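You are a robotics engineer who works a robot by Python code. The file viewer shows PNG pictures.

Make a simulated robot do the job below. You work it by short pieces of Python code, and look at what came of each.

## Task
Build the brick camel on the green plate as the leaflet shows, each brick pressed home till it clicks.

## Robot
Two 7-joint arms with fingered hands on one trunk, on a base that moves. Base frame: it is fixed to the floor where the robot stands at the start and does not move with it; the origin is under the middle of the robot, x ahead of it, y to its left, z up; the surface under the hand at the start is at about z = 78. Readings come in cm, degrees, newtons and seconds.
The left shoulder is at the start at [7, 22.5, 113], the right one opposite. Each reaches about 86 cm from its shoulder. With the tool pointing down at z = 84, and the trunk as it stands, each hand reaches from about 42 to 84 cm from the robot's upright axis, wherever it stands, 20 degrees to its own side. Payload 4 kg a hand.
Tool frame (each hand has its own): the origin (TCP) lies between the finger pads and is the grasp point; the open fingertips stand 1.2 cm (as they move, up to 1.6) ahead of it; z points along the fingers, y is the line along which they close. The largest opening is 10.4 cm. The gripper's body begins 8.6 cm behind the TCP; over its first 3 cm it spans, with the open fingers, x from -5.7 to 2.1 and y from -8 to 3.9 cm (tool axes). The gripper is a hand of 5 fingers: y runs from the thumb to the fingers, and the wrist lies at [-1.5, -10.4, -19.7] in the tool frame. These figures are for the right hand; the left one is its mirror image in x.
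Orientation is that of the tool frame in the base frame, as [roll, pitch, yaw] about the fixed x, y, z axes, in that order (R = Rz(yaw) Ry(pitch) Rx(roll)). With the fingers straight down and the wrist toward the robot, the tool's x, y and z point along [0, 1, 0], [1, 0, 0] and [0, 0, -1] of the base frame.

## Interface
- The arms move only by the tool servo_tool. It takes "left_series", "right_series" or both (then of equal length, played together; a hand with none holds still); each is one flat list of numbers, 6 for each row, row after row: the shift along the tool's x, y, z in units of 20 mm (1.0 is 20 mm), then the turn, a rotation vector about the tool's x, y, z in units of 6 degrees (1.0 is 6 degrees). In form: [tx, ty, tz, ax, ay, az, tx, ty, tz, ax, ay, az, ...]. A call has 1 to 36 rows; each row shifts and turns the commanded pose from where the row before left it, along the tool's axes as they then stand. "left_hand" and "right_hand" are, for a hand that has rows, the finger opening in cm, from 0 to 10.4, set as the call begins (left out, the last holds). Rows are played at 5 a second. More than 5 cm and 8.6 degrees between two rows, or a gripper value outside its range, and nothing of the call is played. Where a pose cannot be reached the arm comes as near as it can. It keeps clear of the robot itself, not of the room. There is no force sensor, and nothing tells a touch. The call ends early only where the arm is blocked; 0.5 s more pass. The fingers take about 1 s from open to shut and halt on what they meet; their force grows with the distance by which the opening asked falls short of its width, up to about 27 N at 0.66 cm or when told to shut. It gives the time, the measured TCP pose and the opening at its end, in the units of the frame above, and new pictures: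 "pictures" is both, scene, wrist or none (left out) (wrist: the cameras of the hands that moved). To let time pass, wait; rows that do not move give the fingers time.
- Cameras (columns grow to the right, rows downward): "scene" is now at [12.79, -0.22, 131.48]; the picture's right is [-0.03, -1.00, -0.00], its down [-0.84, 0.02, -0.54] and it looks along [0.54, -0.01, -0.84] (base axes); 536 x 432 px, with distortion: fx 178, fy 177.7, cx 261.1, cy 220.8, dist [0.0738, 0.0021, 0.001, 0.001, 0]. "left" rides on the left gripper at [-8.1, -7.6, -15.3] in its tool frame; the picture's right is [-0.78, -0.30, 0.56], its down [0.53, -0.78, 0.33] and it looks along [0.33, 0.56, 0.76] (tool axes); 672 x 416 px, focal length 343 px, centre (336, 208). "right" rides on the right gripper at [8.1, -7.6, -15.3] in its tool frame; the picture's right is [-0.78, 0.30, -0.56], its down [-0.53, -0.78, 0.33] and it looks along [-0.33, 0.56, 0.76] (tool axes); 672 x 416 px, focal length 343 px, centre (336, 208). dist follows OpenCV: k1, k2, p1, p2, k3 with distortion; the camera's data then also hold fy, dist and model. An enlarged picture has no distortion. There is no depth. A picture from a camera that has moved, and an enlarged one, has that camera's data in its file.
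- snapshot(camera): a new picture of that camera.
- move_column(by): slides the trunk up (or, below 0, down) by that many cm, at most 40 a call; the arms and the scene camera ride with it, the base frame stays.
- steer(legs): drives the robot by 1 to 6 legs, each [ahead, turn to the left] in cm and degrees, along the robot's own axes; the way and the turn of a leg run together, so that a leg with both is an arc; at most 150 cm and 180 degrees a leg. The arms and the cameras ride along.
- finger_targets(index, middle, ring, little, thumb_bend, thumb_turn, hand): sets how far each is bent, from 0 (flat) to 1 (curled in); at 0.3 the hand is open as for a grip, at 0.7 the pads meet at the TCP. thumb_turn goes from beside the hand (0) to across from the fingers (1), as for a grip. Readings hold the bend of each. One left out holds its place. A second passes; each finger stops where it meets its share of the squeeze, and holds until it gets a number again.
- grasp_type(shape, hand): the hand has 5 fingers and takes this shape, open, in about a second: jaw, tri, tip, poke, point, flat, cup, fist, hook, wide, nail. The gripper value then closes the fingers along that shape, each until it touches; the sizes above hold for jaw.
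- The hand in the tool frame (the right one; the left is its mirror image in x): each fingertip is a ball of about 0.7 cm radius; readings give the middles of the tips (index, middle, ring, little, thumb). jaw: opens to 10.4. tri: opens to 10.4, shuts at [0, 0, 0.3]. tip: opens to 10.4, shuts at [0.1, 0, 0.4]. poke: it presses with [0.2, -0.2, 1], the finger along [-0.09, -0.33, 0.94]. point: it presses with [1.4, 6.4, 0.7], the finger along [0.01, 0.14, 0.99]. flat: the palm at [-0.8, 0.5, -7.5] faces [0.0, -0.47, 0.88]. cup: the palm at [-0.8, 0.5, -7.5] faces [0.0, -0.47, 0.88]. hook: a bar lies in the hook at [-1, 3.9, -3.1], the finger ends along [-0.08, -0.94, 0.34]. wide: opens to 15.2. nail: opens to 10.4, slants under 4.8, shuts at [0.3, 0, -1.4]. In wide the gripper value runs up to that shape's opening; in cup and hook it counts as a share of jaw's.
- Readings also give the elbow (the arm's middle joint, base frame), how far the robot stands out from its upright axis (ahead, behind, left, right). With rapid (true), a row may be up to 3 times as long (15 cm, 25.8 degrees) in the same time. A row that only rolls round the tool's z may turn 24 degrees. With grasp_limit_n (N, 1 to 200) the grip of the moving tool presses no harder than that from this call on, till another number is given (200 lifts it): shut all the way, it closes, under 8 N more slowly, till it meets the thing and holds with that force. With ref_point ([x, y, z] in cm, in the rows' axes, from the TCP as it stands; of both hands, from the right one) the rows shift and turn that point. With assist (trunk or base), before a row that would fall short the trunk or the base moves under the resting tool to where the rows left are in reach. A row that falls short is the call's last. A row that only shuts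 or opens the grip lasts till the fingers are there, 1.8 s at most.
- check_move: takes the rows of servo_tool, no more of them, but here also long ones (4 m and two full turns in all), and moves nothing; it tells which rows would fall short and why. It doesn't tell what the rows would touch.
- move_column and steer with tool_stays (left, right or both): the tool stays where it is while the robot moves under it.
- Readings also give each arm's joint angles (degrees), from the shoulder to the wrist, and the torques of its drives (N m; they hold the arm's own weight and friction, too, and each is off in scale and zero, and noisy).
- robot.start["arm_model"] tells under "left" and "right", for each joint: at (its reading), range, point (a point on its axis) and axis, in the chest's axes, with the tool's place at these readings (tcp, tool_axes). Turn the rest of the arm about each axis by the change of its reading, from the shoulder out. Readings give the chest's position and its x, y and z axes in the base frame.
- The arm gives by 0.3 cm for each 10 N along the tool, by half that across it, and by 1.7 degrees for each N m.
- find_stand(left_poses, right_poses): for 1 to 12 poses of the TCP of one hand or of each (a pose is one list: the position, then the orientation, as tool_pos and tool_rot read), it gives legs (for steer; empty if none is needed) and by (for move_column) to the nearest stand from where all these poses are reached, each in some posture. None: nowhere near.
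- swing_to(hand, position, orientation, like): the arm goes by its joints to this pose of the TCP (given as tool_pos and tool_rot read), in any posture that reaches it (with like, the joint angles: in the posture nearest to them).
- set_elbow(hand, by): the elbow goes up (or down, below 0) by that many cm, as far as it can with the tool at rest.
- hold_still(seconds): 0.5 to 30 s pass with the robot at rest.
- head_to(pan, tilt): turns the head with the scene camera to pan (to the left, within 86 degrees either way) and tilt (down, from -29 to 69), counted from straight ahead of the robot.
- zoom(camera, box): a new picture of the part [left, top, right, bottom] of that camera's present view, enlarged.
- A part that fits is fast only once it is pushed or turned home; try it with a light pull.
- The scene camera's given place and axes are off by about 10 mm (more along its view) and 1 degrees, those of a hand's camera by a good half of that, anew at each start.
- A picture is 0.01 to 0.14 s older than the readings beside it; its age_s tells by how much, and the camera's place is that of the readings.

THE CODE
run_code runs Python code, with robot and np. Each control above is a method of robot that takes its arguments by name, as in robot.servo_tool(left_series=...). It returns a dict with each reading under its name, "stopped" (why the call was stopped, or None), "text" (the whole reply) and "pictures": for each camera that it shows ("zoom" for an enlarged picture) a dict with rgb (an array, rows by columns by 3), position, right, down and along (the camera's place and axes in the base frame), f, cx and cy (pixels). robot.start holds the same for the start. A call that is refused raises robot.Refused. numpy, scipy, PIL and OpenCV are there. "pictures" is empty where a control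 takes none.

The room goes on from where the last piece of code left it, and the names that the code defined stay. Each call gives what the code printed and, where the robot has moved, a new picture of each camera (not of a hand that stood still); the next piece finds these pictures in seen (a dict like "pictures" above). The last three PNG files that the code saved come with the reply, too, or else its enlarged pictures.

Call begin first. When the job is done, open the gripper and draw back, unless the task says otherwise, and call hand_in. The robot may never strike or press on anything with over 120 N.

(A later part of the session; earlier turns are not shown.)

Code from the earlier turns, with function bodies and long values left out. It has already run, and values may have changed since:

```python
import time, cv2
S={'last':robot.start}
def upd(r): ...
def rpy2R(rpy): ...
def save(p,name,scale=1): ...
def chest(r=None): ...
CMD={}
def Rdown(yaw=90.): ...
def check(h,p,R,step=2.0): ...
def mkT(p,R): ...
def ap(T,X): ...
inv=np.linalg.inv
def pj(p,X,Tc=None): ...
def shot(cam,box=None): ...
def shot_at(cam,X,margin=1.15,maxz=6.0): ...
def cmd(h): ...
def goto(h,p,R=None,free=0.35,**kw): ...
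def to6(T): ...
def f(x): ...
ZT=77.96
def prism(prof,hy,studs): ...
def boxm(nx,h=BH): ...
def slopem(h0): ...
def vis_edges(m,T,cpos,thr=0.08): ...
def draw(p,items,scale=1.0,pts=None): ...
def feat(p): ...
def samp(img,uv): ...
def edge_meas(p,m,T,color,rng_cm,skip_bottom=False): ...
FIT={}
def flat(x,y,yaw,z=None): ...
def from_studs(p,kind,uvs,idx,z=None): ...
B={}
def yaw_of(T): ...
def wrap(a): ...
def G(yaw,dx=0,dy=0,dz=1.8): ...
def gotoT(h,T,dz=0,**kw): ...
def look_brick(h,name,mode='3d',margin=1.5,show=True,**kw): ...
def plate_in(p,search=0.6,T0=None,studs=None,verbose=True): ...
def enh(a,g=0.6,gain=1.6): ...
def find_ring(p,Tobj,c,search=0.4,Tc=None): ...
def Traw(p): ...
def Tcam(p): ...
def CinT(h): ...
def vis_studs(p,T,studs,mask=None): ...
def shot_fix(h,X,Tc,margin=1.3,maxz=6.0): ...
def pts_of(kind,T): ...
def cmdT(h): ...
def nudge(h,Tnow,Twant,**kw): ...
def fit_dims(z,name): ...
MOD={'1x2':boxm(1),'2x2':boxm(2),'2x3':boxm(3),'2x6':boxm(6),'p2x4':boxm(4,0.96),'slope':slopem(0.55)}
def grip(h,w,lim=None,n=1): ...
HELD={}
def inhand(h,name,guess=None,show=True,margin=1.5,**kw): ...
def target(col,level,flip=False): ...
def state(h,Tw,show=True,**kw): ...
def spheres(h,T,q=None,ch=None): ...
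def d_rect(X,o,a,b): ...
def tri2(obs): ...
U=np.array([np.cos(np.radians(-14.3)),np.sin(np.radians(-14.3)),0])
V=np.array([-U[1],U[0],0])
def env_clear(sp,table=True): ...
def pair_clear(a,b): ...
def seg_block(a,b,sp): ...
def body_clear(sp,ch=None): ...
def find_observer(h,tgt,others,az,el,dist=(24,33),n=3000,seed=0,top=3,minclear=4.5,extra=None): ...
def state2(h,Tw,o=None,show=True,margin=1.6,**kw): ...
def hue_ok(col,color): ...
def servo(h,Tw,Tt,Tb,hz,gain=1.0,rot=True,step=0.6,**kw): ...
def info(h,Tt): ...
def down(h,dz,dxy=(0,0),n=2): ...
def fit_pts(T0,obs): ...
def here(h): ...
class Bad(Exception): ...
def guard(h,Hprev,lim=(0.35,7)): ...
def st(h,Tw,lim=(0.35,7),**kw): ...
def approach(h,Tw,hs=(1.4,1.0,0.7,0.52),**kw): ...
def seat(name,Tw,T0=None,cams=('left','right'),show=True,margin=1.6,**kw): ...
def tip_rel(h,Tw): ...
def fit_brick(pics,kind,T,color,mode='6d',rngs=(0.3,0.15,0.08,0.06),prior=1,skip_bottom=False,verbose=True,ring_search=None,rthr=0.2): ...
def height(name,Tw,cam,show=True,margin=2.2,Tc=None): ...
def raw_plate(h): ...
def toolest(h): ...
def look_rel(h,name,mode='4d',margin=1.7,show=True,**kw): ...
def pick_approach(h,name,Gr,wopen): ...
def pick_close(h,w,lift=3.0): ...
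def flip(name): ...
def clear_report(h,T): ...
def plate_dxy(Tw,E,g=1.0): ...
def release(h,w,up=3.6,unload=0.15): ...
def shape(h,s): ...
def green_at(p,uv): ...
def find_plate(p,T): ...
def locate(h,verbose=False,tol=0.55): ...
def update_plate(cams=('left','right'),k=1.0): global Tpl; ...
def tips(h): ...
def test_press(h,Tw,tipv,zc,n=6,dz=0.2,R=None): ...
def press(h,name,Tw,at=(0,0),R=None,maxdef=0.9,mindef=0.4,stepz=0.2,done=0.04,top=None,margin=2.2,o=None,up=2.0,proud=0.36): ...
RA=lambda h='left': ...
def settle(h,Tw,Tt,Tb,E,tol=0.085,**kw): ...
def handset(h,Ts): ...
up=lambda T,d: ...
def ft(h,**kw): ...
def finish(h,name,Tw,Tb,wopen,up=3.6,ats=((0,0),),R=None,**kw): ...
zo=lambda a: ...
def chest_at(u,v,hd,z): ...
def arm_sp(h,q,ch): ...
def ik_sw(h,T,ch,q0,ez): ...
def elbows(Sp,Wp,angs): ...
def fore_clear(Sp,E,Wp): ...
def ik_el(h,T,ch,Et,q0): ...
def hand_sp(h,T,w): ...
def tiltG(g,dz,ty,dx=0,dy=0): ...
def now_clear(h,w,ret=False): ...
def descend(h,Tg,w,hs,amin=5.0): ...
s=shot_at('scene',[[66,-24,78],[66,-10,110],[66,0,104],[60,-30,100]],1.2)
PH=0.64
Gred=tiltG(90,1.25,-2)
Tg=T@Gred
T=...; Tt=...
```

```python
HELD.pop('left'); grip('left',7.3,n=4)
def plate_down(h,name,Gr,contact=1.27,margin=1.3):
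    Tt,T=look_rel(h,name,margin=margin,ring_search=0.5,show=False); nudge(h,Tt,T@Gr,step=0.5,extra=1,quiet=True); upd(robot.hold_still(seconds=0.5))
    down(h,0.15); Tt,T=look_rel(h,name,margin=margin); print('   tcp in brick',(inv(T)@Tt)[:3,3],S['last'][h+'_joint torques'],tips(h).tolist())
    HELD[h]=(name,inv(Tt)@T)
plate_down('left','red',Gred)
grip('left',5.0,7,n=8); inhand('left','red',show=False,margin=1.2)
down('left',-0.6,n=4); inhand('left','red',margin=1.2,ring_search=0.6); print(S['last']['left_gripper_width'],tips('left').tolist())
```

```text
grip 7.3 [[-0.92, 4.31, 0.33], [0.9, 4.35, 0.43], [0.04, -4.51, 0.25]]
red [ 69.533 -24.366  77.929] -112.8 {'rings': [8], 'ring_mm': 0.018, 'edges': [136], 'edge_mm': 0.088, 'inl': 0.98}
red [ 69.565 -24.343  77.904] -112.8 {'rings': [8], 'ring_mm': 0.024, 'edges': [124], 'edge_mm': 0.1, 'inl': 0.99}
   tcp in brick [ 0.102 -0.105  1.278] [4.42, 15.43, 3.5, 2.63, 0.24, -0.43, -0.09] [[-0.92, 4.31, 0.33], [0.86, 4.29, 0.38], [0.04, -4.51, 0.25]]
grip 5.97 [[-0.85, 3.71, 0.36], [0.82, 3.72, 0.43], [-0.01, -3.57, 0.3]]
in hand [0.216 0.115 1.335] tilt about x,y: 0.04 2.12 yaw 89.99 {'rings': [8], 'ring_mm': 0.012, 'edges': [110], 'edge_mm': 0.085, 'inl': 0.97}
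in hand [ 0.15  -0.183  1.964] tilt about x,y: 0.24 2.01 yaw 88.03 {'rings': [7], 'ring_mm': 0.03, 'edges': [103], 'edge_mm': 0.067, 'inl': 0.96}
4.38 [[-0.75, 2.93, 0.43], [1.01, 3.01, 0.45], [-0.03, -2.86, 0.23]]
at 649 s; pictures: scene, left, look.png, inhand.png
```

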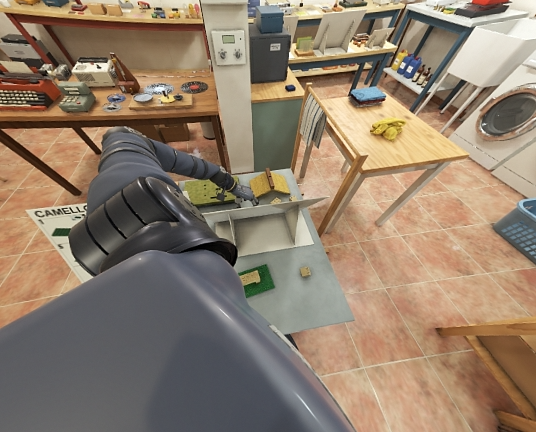

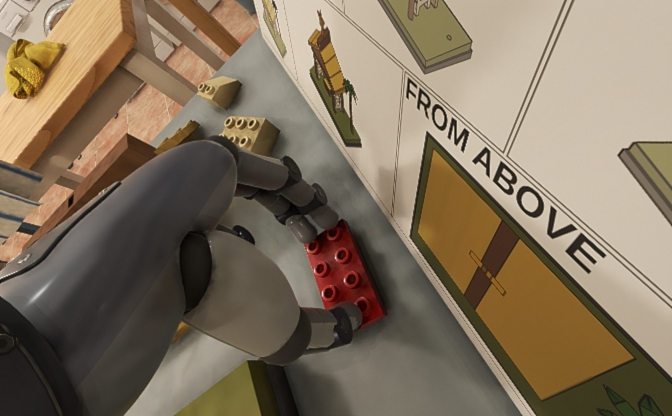

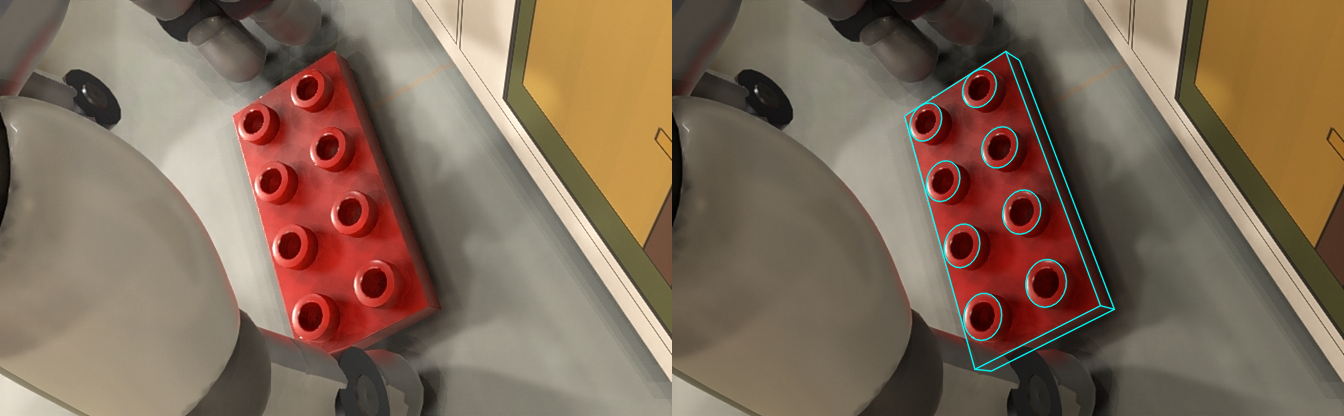

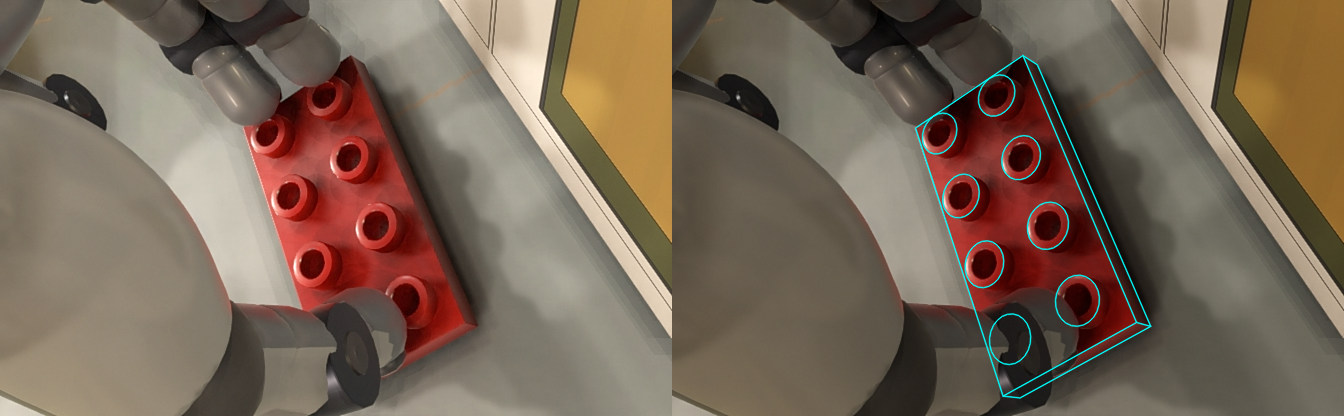

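```python
HELD.pop('left'); down('left',-0.8,n=3); grip('left',7.5,200,n=4)
Tt,T=look_rel('left','red',margin=1.3,ring_search=0.5,show=False)
qn=np.array(S['last']['left_joint angles']); En=np.array(S['last']['left_elbow'])
for v_ in (-9,):
  c=U*74.8+V*v_
  for yw in (-75,-60,-45,-22,0,15,30,45,100,115,130):
    T=mkT([c[0],c[1],ZT+1.3],Rdown(yw)); q,e=ik_el('left',T,chest(),En+[0,-3,3],qn if yw<50 else np.array([70,60,-120,70,40,-60,130.])); sp,el=arm_sp('left',q,chest()); a=env_clear(sp,False)
    b=env_clear(hand_sp('left',T,6.3),False); b2=env_clear(hand_sp('left',T,4.2),False)
    print(yw,'e%.1f'%e,q.round(0),'arm %.1f %.1f'%(a['s2face'],a['s1face']),{k:(round(v,1),round(b2[k],1)) for k,v in b.items() if v<3})
```

```text
grip 7.59 [[-0.87, 4.34, 0.39], [0.89, 4.39, 0.48], [-0.04, -4.56, 0.28]]
red [ 69.651 -24.188  77.922] -110.6 {'rings': [8], 'ring_mm': 0.02, 'edges': [125], 'edge_mm': 0.07, 'inl': 1.0}
-75 e0.0 [  52.   60.  -95.   41.  144.  -72. -132.] arm 10.2 7.2 {'s2face': (0.7, 1.5), 'gbase': (0.8, 1.4)}
-60 e0.0 [  52.   65.  -97.   49.  151.  -61. -122.] arm 11.5 6.6 {'s2face': (1.1, 1.8), 'gbase': (0.4, 1.2)}
-45 e0.0 [  52.   70. -101.   58.  159.  -48. -115.] arm 12.6 6.1 {'s2face': (1.7, 2.2), 'gbase': (1.1, 1.6)}
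-22 e0.0 [  48.   76.  -98.   71.  164.  -28. -101.] arm 12.2 4.6 {'s2face': (3.0, 3.1), 'gbase': (2.8, 2.9)}
0 e0.0 [ 45.  80. -96.  81. 164.  -8. -84.] arm 9.6 3.1 {'s2face': (1.7, 1.7), 'roofL': (2.5, 2.8)}
15 e0.0 [  63.   79. -119.   87.  159.    7.  -64.] arm 7.3 3.3 {'s2face': (0.7, 0.7), 'roofL': (1.8, 2.5)}
30 e0.3 [  84.   74. -147.   91.  164.   22.  -48.] arm 5.2 4.7 {'s2face': (0.4, 0.4), 'roofL': (1.5, 2.3)}
45 e2.9 [  81.   72. -147.   92.  164.   31.  -34.] arm 2.8 3.8 {'s2face': (0.8, 0.8), 'roofL': (1.4, 2.3), 'gbase': (2.7, 2.7)}
100 e0.0 [ 52.  67. -97.  90.  37. -72. 135.] arm 1.8 7.3 {'s2face': (0.8, 1.6), 'roofL': (2.5, 2.8), 'gbase': (0.6, 1.2)}
115 e0.0 [ 53.  63. -95.  85.  45. -78. 142.] arm 2.8 8.0 {'s2face': (1.4, 2.1), 'gbase': (0.5, 1.3)}
130 e0.0 [ 54.  60. -93.  79.  53. -83. 149.] arm 4.3 8.6 {'s2face': (2.1, 2.7), 'gbase': (0.4, 1.2)}
at 652 s; pictures: scene, left, 2438_zoom.png
```

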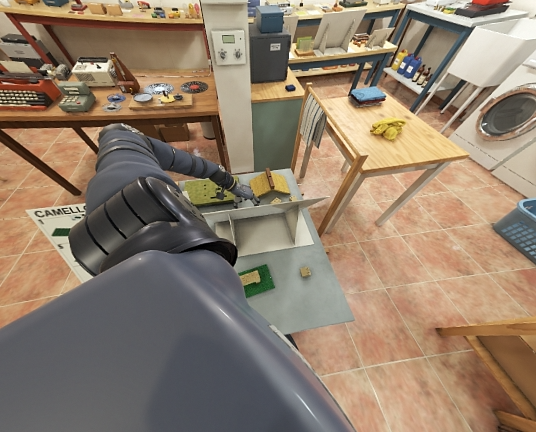

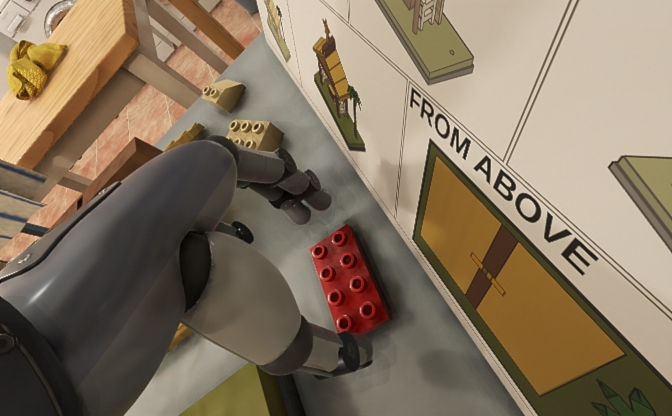

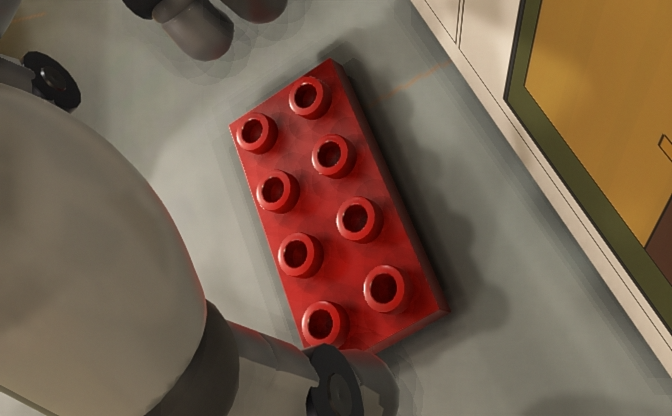

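```python
Gred=tiltG(90,1.28,-5)
c=U*74.9+V*-10.3; Tend=flat(c[0],c[1],-72); Te=Tend@Gred
print(env_clear(hand_sp('left',Te,6.3),False),env_clear(hand_sp('left',Tend@G(0,dz=1.6),4.2),False))
plate_down('left','red',Gred)
grip('left',5.95,200,n=5); down('left',-0.08); inhand('left','red',show=False,margin=1.2)
T0=B['red'][2].copy(); Tc0=cmdT('left'); Hh=inv(T0)@toolest('left'); off=cmdT('left')[:3,3]-toolest('left')[:3,3]
for s in (0.33,0.66,1.0):
    sp_=min(1,s*1.5); Tm=flat(*(T0[:2,3]*(1-sp_)+Tend[:2,3]*sp_),yaw_of(T0)*(1-s)+(-72)*s)@Hh; Tm[:3,3]+=off; Tm[2,3]=Tc0[2,3]
    txt=check('left',Tm[:3,3],Tm[:3,:3])
    if not txt.startswith('every'): print(txt); break
    gotoT('left',Tm,step=0.6,astep=3,quiet=True,free=0); upd(robot.hold_still(seconds=0.5)); a,b=now_clear('left',6.3); inhand('left','red',margin=1.2,ring_search=0.5)
    if a<2.0: break
```

```text
{'s2face': 2.1300239969458135, 's2back': 8.262345070815208, 's1face': 10.700406525465219, 'roofL': 1.0136409839422278, 'roofR': 5.061146575399733, 'ridge': 4.876228537862688, 'gbase': 3.8767100619510346, 'ridge2': 4.888495389233395} {'s2face': 1.7872195537318358, 's2back': 18.18078275990985, 's1face': 15.969245016186406, 'roofL': 3.1208592697260205, 'roofR': 6.441919907262831, 'ridge': 5.381678580394363, 'gbase': 2.488554056317171, 'ridge2': 5.8062250255210115}
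red [ 69.652 -24.187  77.924] -110.6 {'rings': [8], 'ring_mm': 0.019, 'edges': [126], 'edge_mm': 0.069, 'inl': 1.0}
red [ 69.633 -24.083  77.859] -110.8 {'rings': [8], 'ring_mm': 0.022, 'edges': [123], 'edge_mm': 0.076, 'inl': 0.98}
   tcp in brick [0.066 0.008 1.289] [4.94, 15.09, 3.54, 1.83, 0.23, 0.07, -0.04] [[-0.87, 4.34, 0.39], [0.86, 4.35, 0.3], [-0.04, -4.56, 0.28]]
grip 4.98 [[-0.87, 3.4, 0.39], [0.91, 3.44, 0.31], [-0.12, -2.83, 0.32]]
in hand [0.742 0.639 2.784] tilt about x,y: -4.76 7.00 yaw 93.22 {'rings': [4], 'ring_mm': 0.287, 'edges': [93], 'edge_mm': 0.108, 'inl': 0.69}
   z 79.5 q [18, 77, -62, 74, 146, -24, -76] elbow [ 65.   3. 121.] arm {'s2face': 10.9, 's2back': 10.9, 's1face': 2.5} hand {'s2face': 3.5, 'roofL': 3.3, 'gbase': 3.9}
in hand [1.063 0.687 3.594] tilt about x,y: 5.81 6.10 yaw 90.17 {'rings': [0], 'ring_mm': None, 'edges': [67], 'edge_mm': 0.249, 'inl': 0.54}
   z 79.4 q [27, 78, -72, 78, 136, -13, -54] elbow [ 65.   3. 121.] arm {'s2face': 10.4, 's2back': 10.5, 's1face': 2.7} hand {'s2face': 3.4, 'roofL': 1.4, 'roofR': 5.1, 'ridge': 4.8, 'gbase': 4.6, 'ridge2': 4.9}
in hand [1.808 1.495 5.175] tilt about x,y: -2.42 12.72 yaw 96.33 {'rings': [0], 'ring_mm': None, 'edges': [82], 'edge_mm': 0.212, 'inl': 0.66}
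   z 79.5 q [67, 77, -123, 83, 133, 3, -31] elbow [ 66.  -1. 125.] arm {'s2face': 8.7, 's2back': 10.7, 's1face': 4.2} hand {'s2face': 2.7, 'roofL': 0.7, 'roofR': 4.8, 'ridge': 4.6, 'gbase': 4.1, 'ridge2': 4.6}
in hand [-0.187 -0.501  1.961] tilt about x,y: -6.61 16.89 yaw 106.00 {'rings': [3], 'ring_mm': 0.021, 'edges': [76], 'edge_mm': 0.04, 'inl': 0.88}
at 666 s; pictures: scene, left, look.png, inhand.png
```

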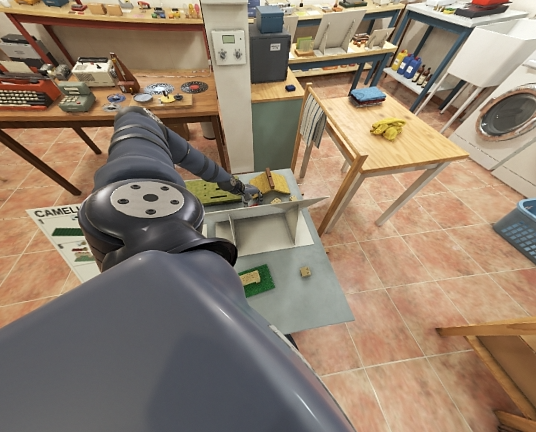

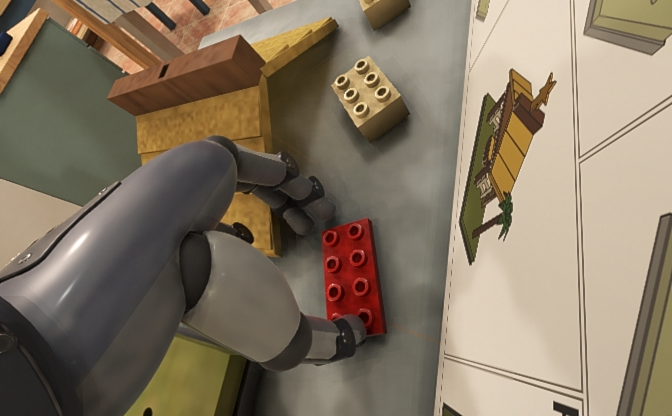

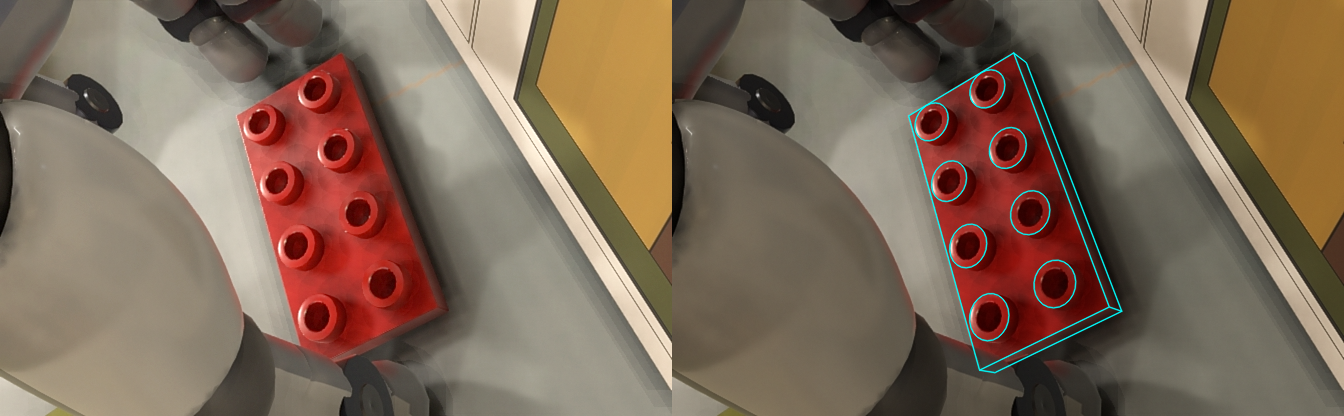

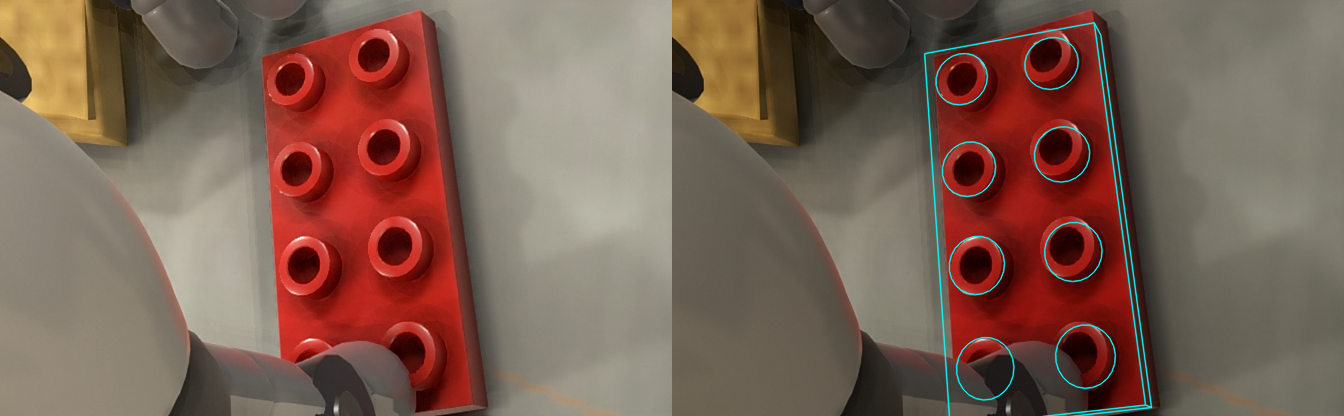

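```python
grip('left',7.0,n=4); HELD.pop('left'); down('left',-1.6,n=4)
Tt=toolest('left'); p=shot('left'); p['Tfix']=Tt@CinT('left'); save(p,'a.png',1.5)
c=U*74.6+V*-9.8; best=None
for yw in (-80,-88,-96):
    for du,dv in ((0,0),(0.5,0),(-0.5,0),(0,0.5),(0,-0.5)):
        cc=c+U*du+V*dv; z=p
        try: T=fit_brick([z],'p2x4',flat(cc[0],cc[1],yw),'red','3d',verbose=False,ring_search=0.6)
        except Exception as ex: continue
        sc=sum(FIT['info']['edges'])*FIT['info']['inl']+10*sum(FIT['info']['rings'])
        if best is None or sc>best[0]: best=(sc,T)
B['red'][2]=best[1]; Tt,T=look_rel('left','red',margin=1.4); print(T[:3,3]@U,T[:3,3]@V)
Tn=T@G(0,dz=1.6); q,e=ik_el('left',Tn,chest(),np.array([64,-3,126.]),np.array([52,60,-95,41,144,-72,-132.])); sp,el=arm_sp('left',q,chest())
print(yaw_of(Tn),e,q.round(0),env_clear(sp,False),env_clear(hand_sp('left',Tn,4.2),False))
```

```text
grip 7.06 [[-0.91, 4.15, 0.46], [0.91, 4.21, 0.4], [-0.19, -4.3, 0.32]]
red [ 69.288 -27.086  77.957] -86.2 {'rings': [7], 'ring_mm': 0.014, 'edges': [111], 'edge_mm': 0.054, 'inl': 1.0}
73.83170798019489 -9.13286611823483
-86.22675883518559 0.018620974379227866 [  59.   58. -107.   41.  146.  -75. -139.] {'s2face': 11.096082304783241, 's2back': 11.096082304783241, 's1face': 9.058541608123004, 'roofL': 16.009727224356165, 'roofR': 16.296836100172072, 'ridge': 13.85835262567015, 'gbase': 15.139966979827893, 'ridge2': 14.166921597696348} {'s2face': 0.6737790880934724, 's2back': 16.85955532466147, 's1face': 17.043708056066777, 'roofL': 3.99091243883142, 'roofR': 8.367726819065414, 'ridge': 7.263157180934818, 'gbase': 2.495588002326702, 'ridge2': 7.69796979250363}
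at 669 s; pictures: scene, left, a.png, look.png
```

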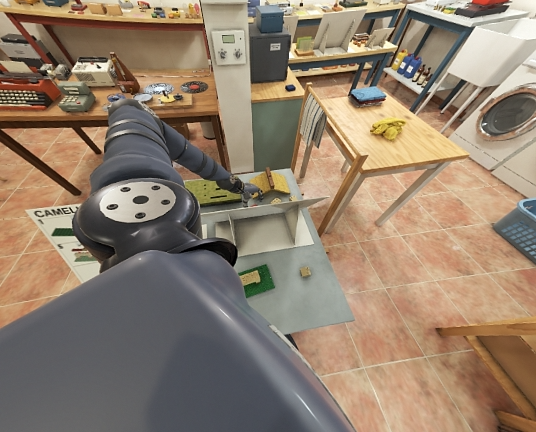

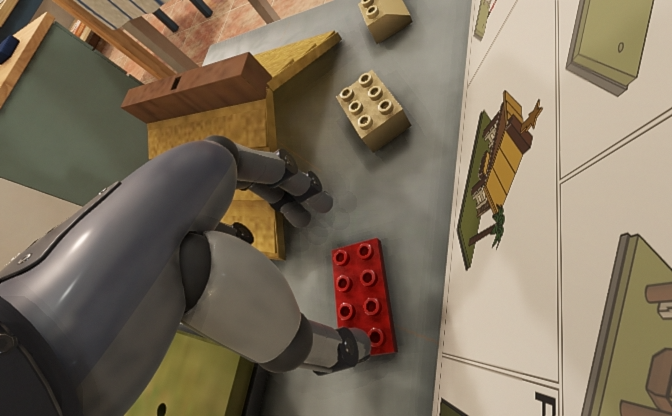

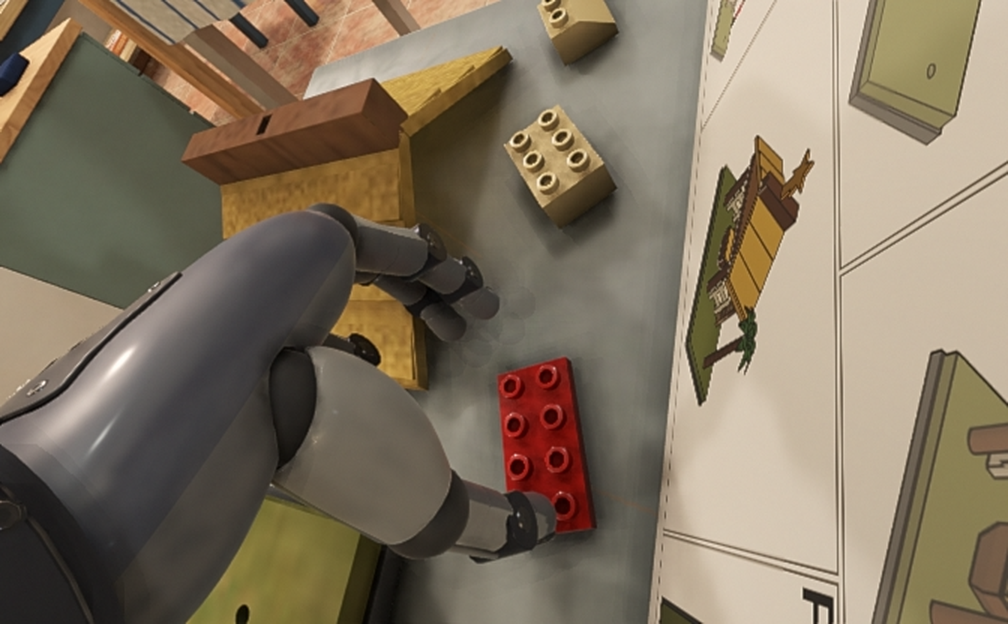

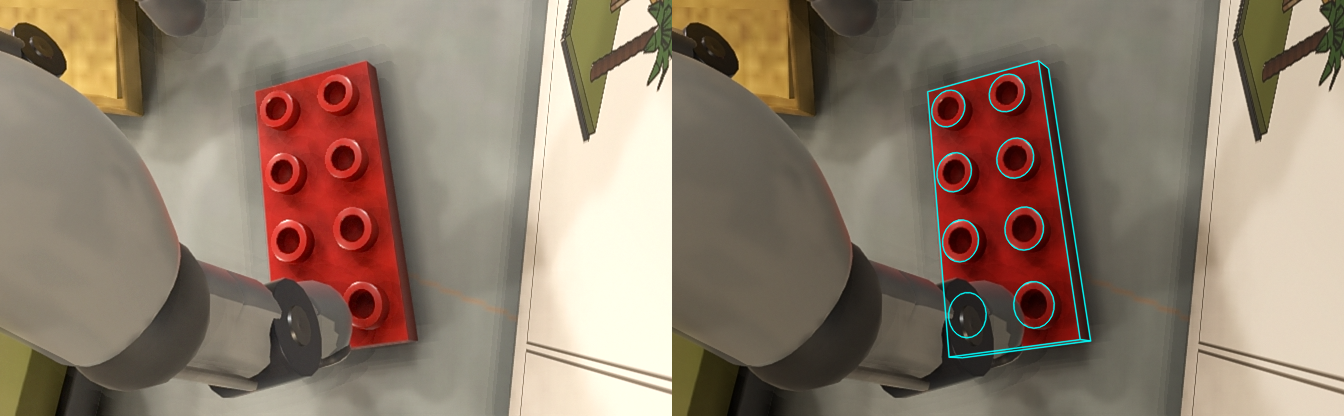

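```python
p,R=cmd('left'); goto('left',p+[0,0,4],R,step=1.5,quiet=True); goto('left',p+[0,0,12],Rdown(-10),step=2,quiet=True); now_clear('left',7)
shape('left','nail'); print(S['last']['left_fingertips']); grip('left',4.2,n=6); print(S['last']['left_fingertips'],S['last']['left_bend'])
Tt=toolest('left'); box=ap(Tt,[[0,7,0],[0,-7,0],[0,0,3],[0,0,-8]])
s=shot_at('scene',box,1.0); im=cv2.resize(enh(s['rgb'],.8,1.2),None,fx=2,fy=2,interpolation=cv2.INTER_CUBIC)
tp=ap(Tt,tips('left')[[0,2]]); uv=pj(s,tp); print(uv*2)
gr=pj(s,ap(Tt,[[0,y,z] for y in range(-6,7,2) for z in range(-6,3,2)]))
for u in gr: cv2.circle(im,(int(u[0]*2),int(u[1]*2)),2,(255,0,0),-1)
for u in uv: cv2.circle(im,(int(u[0]*2),int(u[1]*2)),3,(0,255,255),-1)
save(im[200:700,250:850],'s.png',1.6)
```

```text
z 83.7 q [95, 81, -148, 90, 162, 2, -61] elbow [ 66.   1. 128.] arm {'s2face': 10.9, 's1face': 6.0} hand {'s2face': 4.6, 'roofL': 3.2, 'roofR': 5.4, 'ridge': 4.2, 'ridge2': 4.7}
[[-0.01, 5.82, 0.2], [0.82, -0.44, -4.71], [2.45, -0.62, -5.47], [3.71, -0.85, -6.21], [0.08, -5.95, 0.16]]
grip 4.31 [[-0.21, 2.77, -1.37], [0.82, -0.44, -4.71], [-0.1, -2.9, -1.56]]
[[-0.21, 2.77, -1.37], [0.82, -0.44, -4.71], [2.45, -0.62, -5.47], [3.71, -0.85, -6.21], [-0.1, -2.9, -1.56]] [0.63, 0.93, 0.95, 0.96, 0.41, 1.0]
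resync left [-0.195 -0.07   5.829]
[[594.203 407.019]
 [479.416 476.95 ]]
at 675 s; pictures: scene, left, s.png
```

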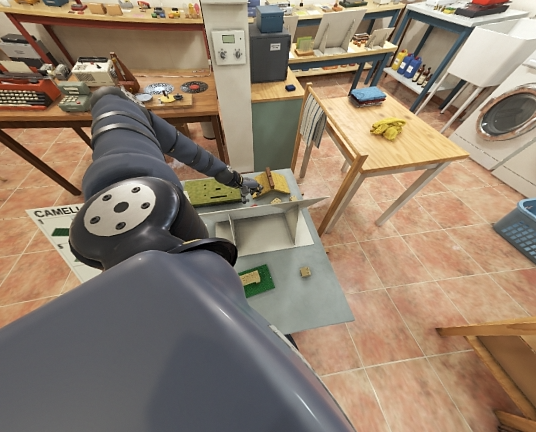

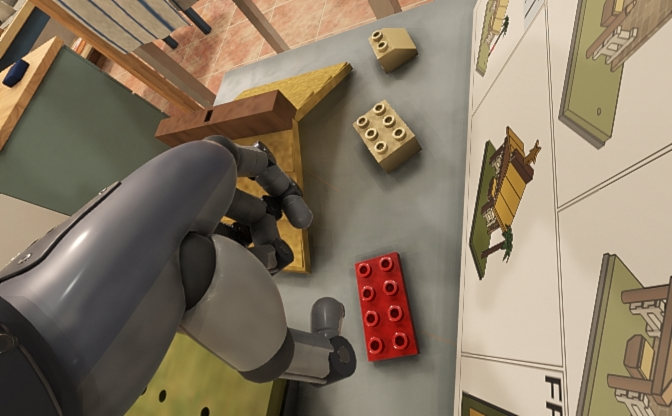

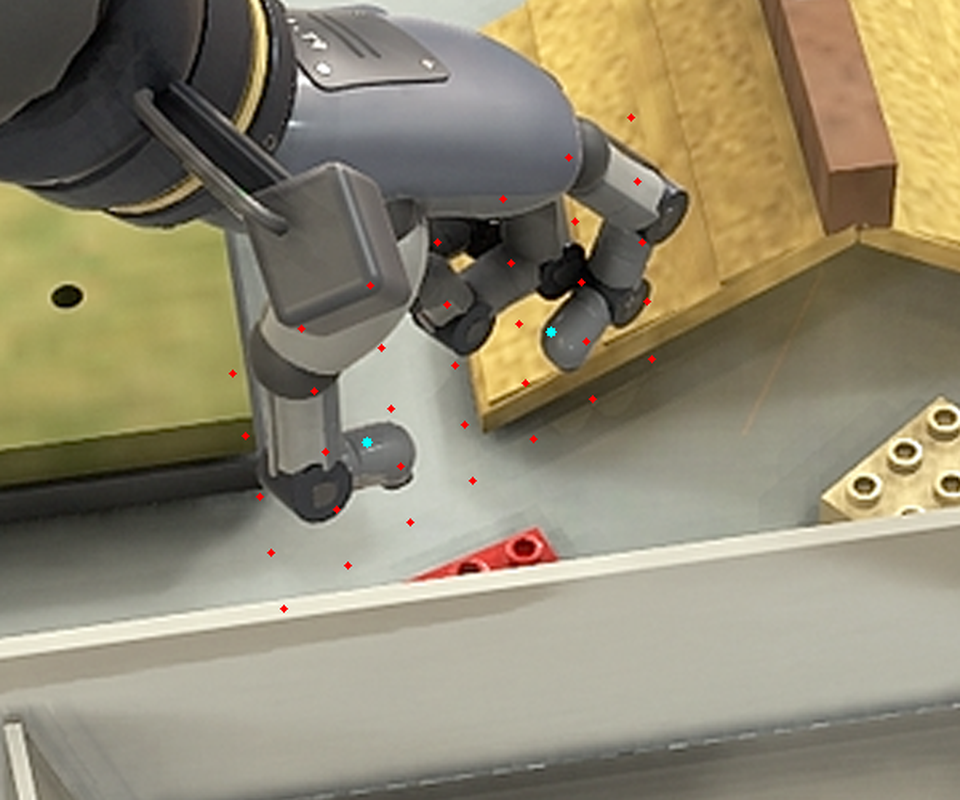

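```python
shape('left','tri'); grip('left',7.4,n=5)
r=upd(robot.set_elbow(hand='left',by=-2.5)); CMD.pop('left',None); now_clear('left',7.4)
Gred=tiltG(90,1.27,-2.5)
Tt,T=look_rel('left','red',margin=1.4,ring_search=0.5,show=False); Tg=T@Gred
print(check('left',Tg[:3,3]+[0,0,1.5],Tg[:3,:3]))
nudge('left',Tt,up(Tg,1.5),step=1.0,astep=4,extra=1,quiet=True); upd(robot.hold_still(seconds=0.5)); now_clear('left',7.4)
Tt,T=look_rel('left','red',margin=1.4,ring_search=0.5); print(env_clear(hand_sp('left',T@Gred,7.4),False))
```

```text
grip 7.5 [[-0.89, 4.44, 0.41], [0.93, 4.37, 0.4], [0.03, -4.45, 0.23]]
   z 83.7 q [95, 81, -148, 90, 162, 2, -61] elbow [ 66.   1. 128.] arm {'s2face': 10.9, 's1face': 6.1} hand {'s2face': 4.6, 'roofL': 3.1, 'roofR': 5.2, 'ridge': 4.0, 'ridge2': 4.5}
red [ 69.374 -27.062  77.888] -86.2 {'rings': [8], 'ring_mm': 0.02, 'edges': [136], 'edge_mm': 0.039, 'inl': 0.99}
every row is in reach
left fingertips at the last pose, as now bent (base frame): [[68.6, -31.6, 80.4], [70.4, -31.4, 80.3], [71.9, -26.2, 86.1], [73.1, -26.0, 86.7], [68.9, -22.6, 80.4]]
   z 80.7 q [51, 82, -102, 86, 155, -6, -70] elbow [ 66.   3. 124.] arm {'s2face': 9.7, 's2back': 10.8, 's1face': 3.4} hand {'s2face': 2.2, 'roofL': 3.2, 'roofR': 6.0, 'ridge': 5.2, 'gbase': 5.2, 'ridge2': 5.6}
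red [ 69.372 -27.14   77.949] -86.4 {'rings': [8], 'ring_mm': 0.031, 'edges': [136], 'edge_mm': 0.05, 'inl': 0.99}
{'s2face': 1.445345405757135, 's2back': 7.7410381683595935, 's1face': 10.187186268718818, 'roofL': 2.7352670025241737, 'roofR': 5.894352259631219, 'ridge': 5.696099099961117, 'gbase': 4.115531881078673, 'ridge2': 5.720817772169321}
at 681 s; pictures: scene, left, look.png
```

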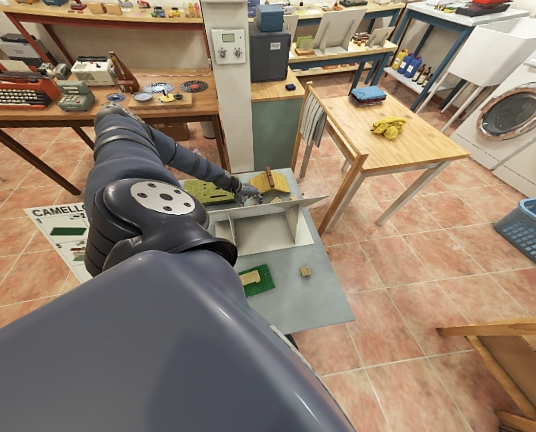

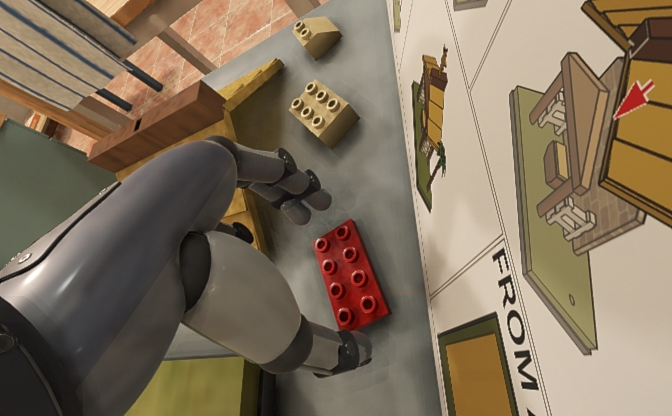

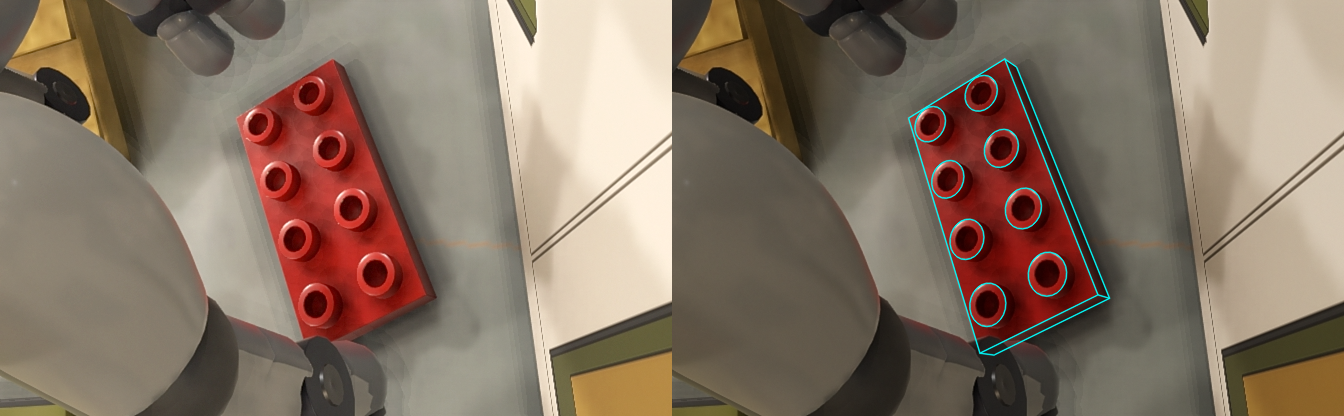

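```python
c=U*76.2+V*-9.3; Tend=flat(c[0],c[1],-83); print(env_clear(hand_sp('left',Tend@Gred,7.3),False))
plate_down('left','red',Gred)
grip('left',5.6,3,n=10); inhand('left','red',show=False,margin=1.2,ring_search=0.5)
if S['last']['left_gripper_width']>5.7:
    T0=B['red'][2]; p,R=cmd('left'); d=Tend[:3,3]-T0[:3,3]; d[2]=0.05
    goto('left',p+d,rpy2R([0,0,-83-yaw_of(T0)])@R,step=0.4,astep=2,quiet=True,free=0); upd(robot.hold_still(seconds=0.5)); now_clear('left',6.3); inhand('left','red',margin=1.2,ring_search=0.6)
    B['red'][2]=Tend
```

```text
{'s2face': 3.1528210996871264, 's2back': 9.682577927352224, 's1face': 11.309229324773941, 'roofL': 0.5060241653547062, 'roofR': 5.001209498680048, 'ridge': 4.817703017833204, 'gbase': 3.7709184659794257, 'ridge2': 4.839918156127108}
red [ 69.375 -27.142  77.944] -86.4 {'rings': [8], 'ring_mm': 0.033, 'edges': [136], 'edge_mm': 0.046, 'inl': 0.99}
red [ 69.392 -27.037  77.906] -86.5 {'rings': [8], 'ring_mm': 0.025, 'edges': [119], 'edge_mm': 0.065, 'inl': 0.98}
   tcp in brick [ 0.188 -0.061  1.236] [5.16, 12.23, 3.37, 2.22, 0.05, -0.11, -0.06] [[-0.89, 4.44, 0.41], [0.93, 4.37, 0.4], [0.03, -4.45, 0.23]]
grip 6.1 [[-0.93, 3.69, 0.35], [0.77, 3.68, 0.51], [-0.04, -3.76, 0.27]]
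in hand [0.141 0.022 1.252] tilt about x,y: 0.28 2.95 yaw 90.65 {'rings': [8], 'ring_mm': 0.014, 'edges': [112], 'edge_mm': 0.046, 'inl': 0.96}
   z 79.3 q [41, 79, -90, 80, 145, -7, -59] elbow [ 66.   2. 122.] arm {'s2face': 10.2, 's2back': 10.7, 's1face': 3.0} hand {'s2face': 3.1, 'roofL': 0.9, 'roofR': 5.3, 'ridge': 5.1, 'gbase': 3.9, 'ridge2': 5.1}
in hand [ 0.102 -0.018  1.277] tilt about x,y: 0.03 3.09 yaw 90.42 {'rings': [8], 'ring_mm': 0.015, 'edges': [118], 'edge_mm': 0.06, 'inl': 0.97}
at 690 s; pictures: scene, left, look.png, inhand.png
```

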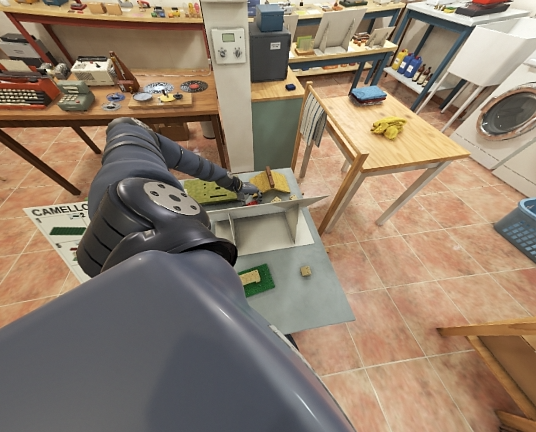

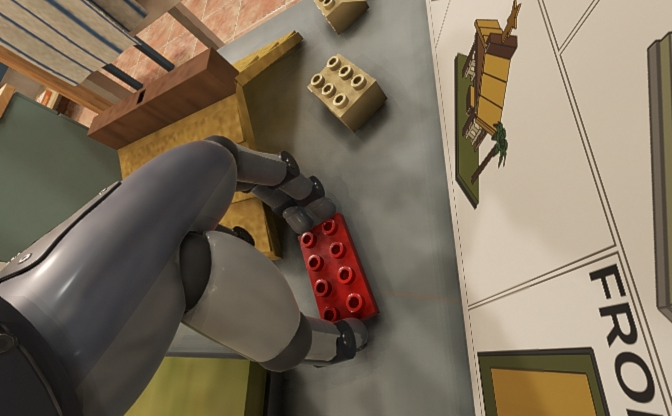

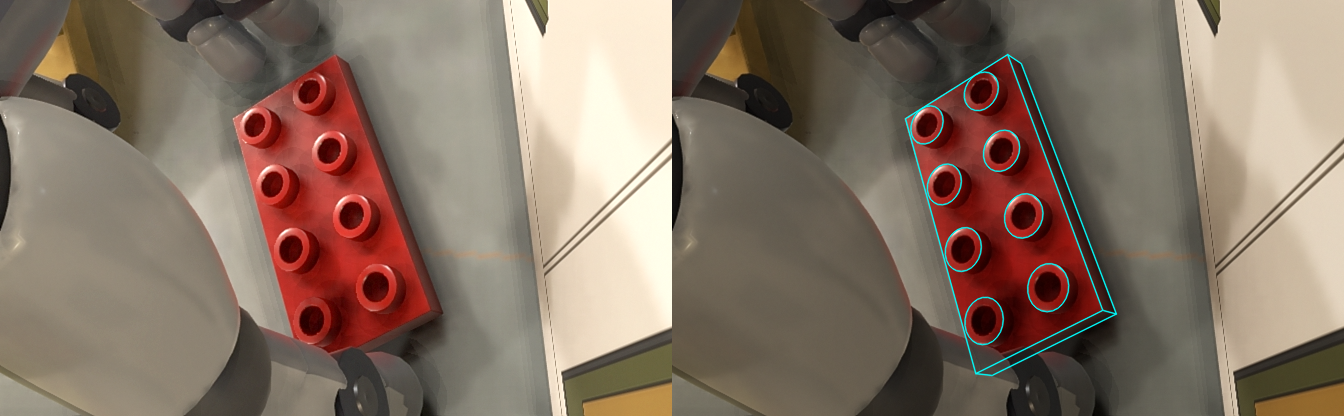

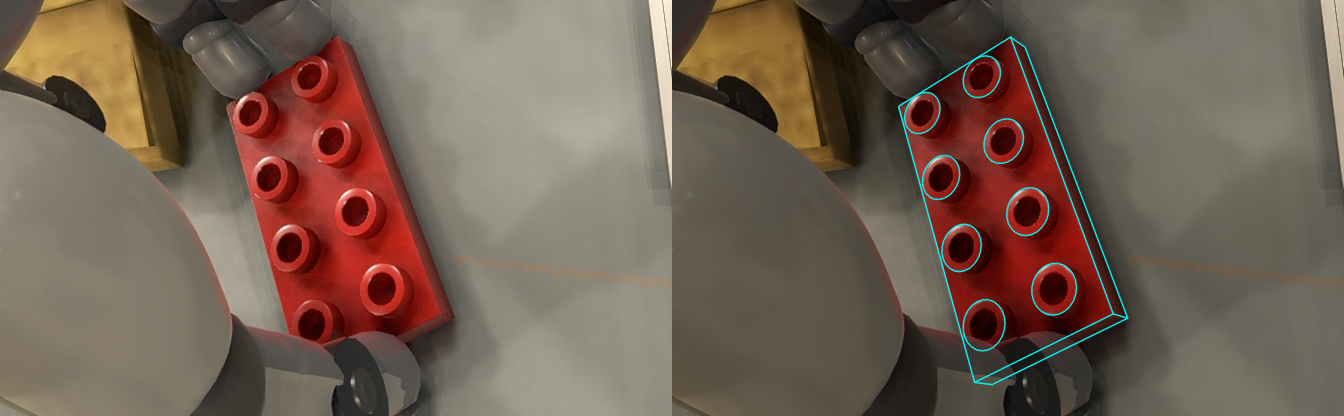

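```python
grip('left',7.0,200,n=4); HELD.pop('left'); down('left',-1.0,n=3)
Tt,T=look_rel('left','red',margin=1.4,ring_search=0.6,show=False); print(T[:3,3]@U,T[:3,3]@V)
r=upd(robot.move_column(by=9)); CMD.clear(); now_clear('left',7)
p,R=cmd('left')
for yw in (-20,-50,yaw_of(B['red'][2])):
    txt=check('left',p,Rdown(yw)); 
    if not txt.startswith('every'): print(txt); break
    goto('left',p,Rdown(yw),astep=6,quiet=True); now_clear('left',7)
```

```text
grip 7.0 [[-0.95, 4.04, 0.46], [0.94, 4.2, 0.43], [-0.02, -4.14, 0.35]]
red [ 71.439 -27.97   77.895] -83.2 {'rings': [8], 'ring_mm': 0.029, 'edges': [133], 'edge_mm': 0.067, 'inl': 0.97}
76.13398281714106 -9.457752557121442
   z 89.2 q [41, 81, -88, 82, 137, -8, -51] elbow [ 66.   2. 132.] arm {'s1face': 9.7} hand {}
   z 89.3 q [29, 77, -70, 71, 145, -31, -86] elbow [ 65.   2. 130.] arm {'s1face': 10.8} hand {}
   z 89.2 q [36, 67, -68, 52, 137, -60, -109] elbow [ 64.  -3. 126.] arm {} hand {}
   z 89.2 q [47, 54, -71, 31, 122, -86, -135] elbow [ 62. -10. 124.] arm {} hand {}
at 700 s; pictures: scene, right, left, 2528_zoom.png
```

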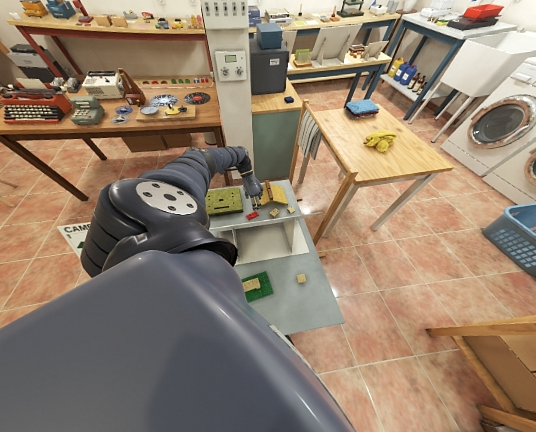

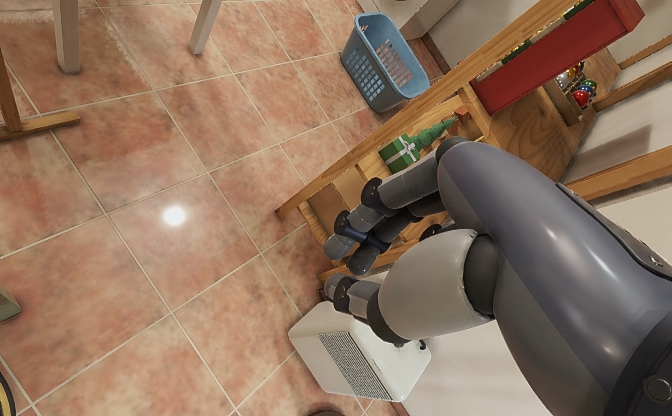

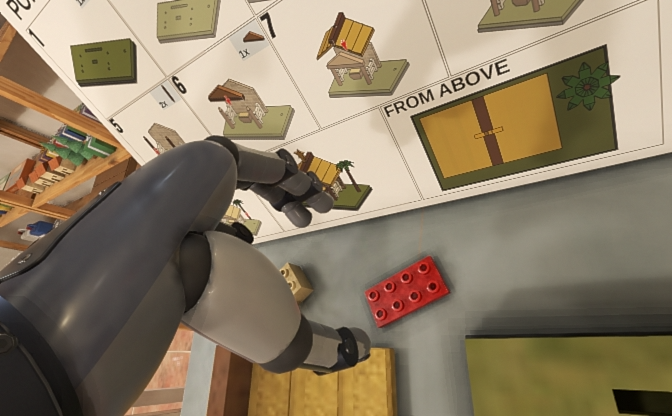

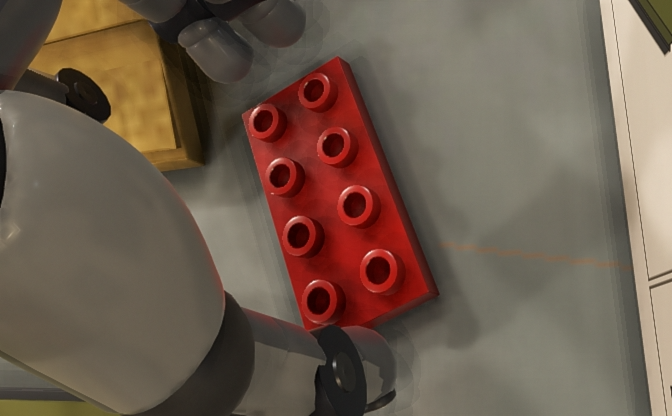

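```python
shape('left','nail'); grip('left',4.2,n=6); print(S['last']['left_fingertips'])
r=upd(robot.move_column(by=-14,tool_stays='left')); CMD.clear(); now_clear('left',7); print(r['chest position'],r['right_tool_pos'])
r=upd(robot.set_elbow(hand='left',by=10)); CMD.clear(); now_clear('left',7)
Tg=B['red'][2]@G(0,dx=0.1,dz=-0.45)
descend('left',Tg,7,[9,6,4],amin=4)
Tt,T=look_rel('left','red',margin=1.8,ring_search=0.6)
```

```text
grip 4.29 [[-0.13, 2.79, -1.39], [0.88, -0.47, -4.72], [-0.17, -2.97, -1.47]]
[[-0.13, 2.79, -1.39], [0.88, -0.47, -4.72], [2.43, -0.69, -5.47], [3.56, -0.8, -6.17], [-0.17, -2.97, -1.47]]
   z 89.3 q [57, 72, -72, 59, 122, -90, -118] elbow [ 66.  -3. 118.] arm {'s2face': 9.8, 's2back': 9.8, 's1face': 7.4} hand {}
[9.77, 0.05, 123.82] [-14.79, -48.4, 105.0]
   z 89.1 q [99, 68, -139, 59, 150, -79, -129] elbow [ 66.  -7. 125.] arm {} hand {}
   z 86.5 q [86, 68, -126, 54, 147, -79, -130] elbow [ 66.  -7. 122.] arm {'s1face': 11.4} hand {'s2face': 5.3}
   z 83.7 q [78, 65, -120, 50, 148, -78, -132] elbow [ 65.  -8. 120.] arm {'s2face': 11.4, 's2back': 11.4, 's1face': 9.8} hand {'s2face': 3.7, 'roofL': 5.5, 'gbase': 3.7}
   z 81.7 q [75, 65, -117, 49, 147, -78, -133] elbow [ 65.  -8. 118.] arm {'s2face': 9.7, 's2back': 9.7, 's1face': 8.3} hand {'s2face': 2.7, 'roofL': 3.9, 'ridge': 6.0, 'gbase': 2.4}
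red [ 71.327 -27.993  77.991] -83.3 {'rings': [8], 'ring_mm': 0.037, 'edges': [143], 'edge_mm': 0.074, 'inl': 0.99}
at 713 s; pictures: scene, right, left, look.png
```

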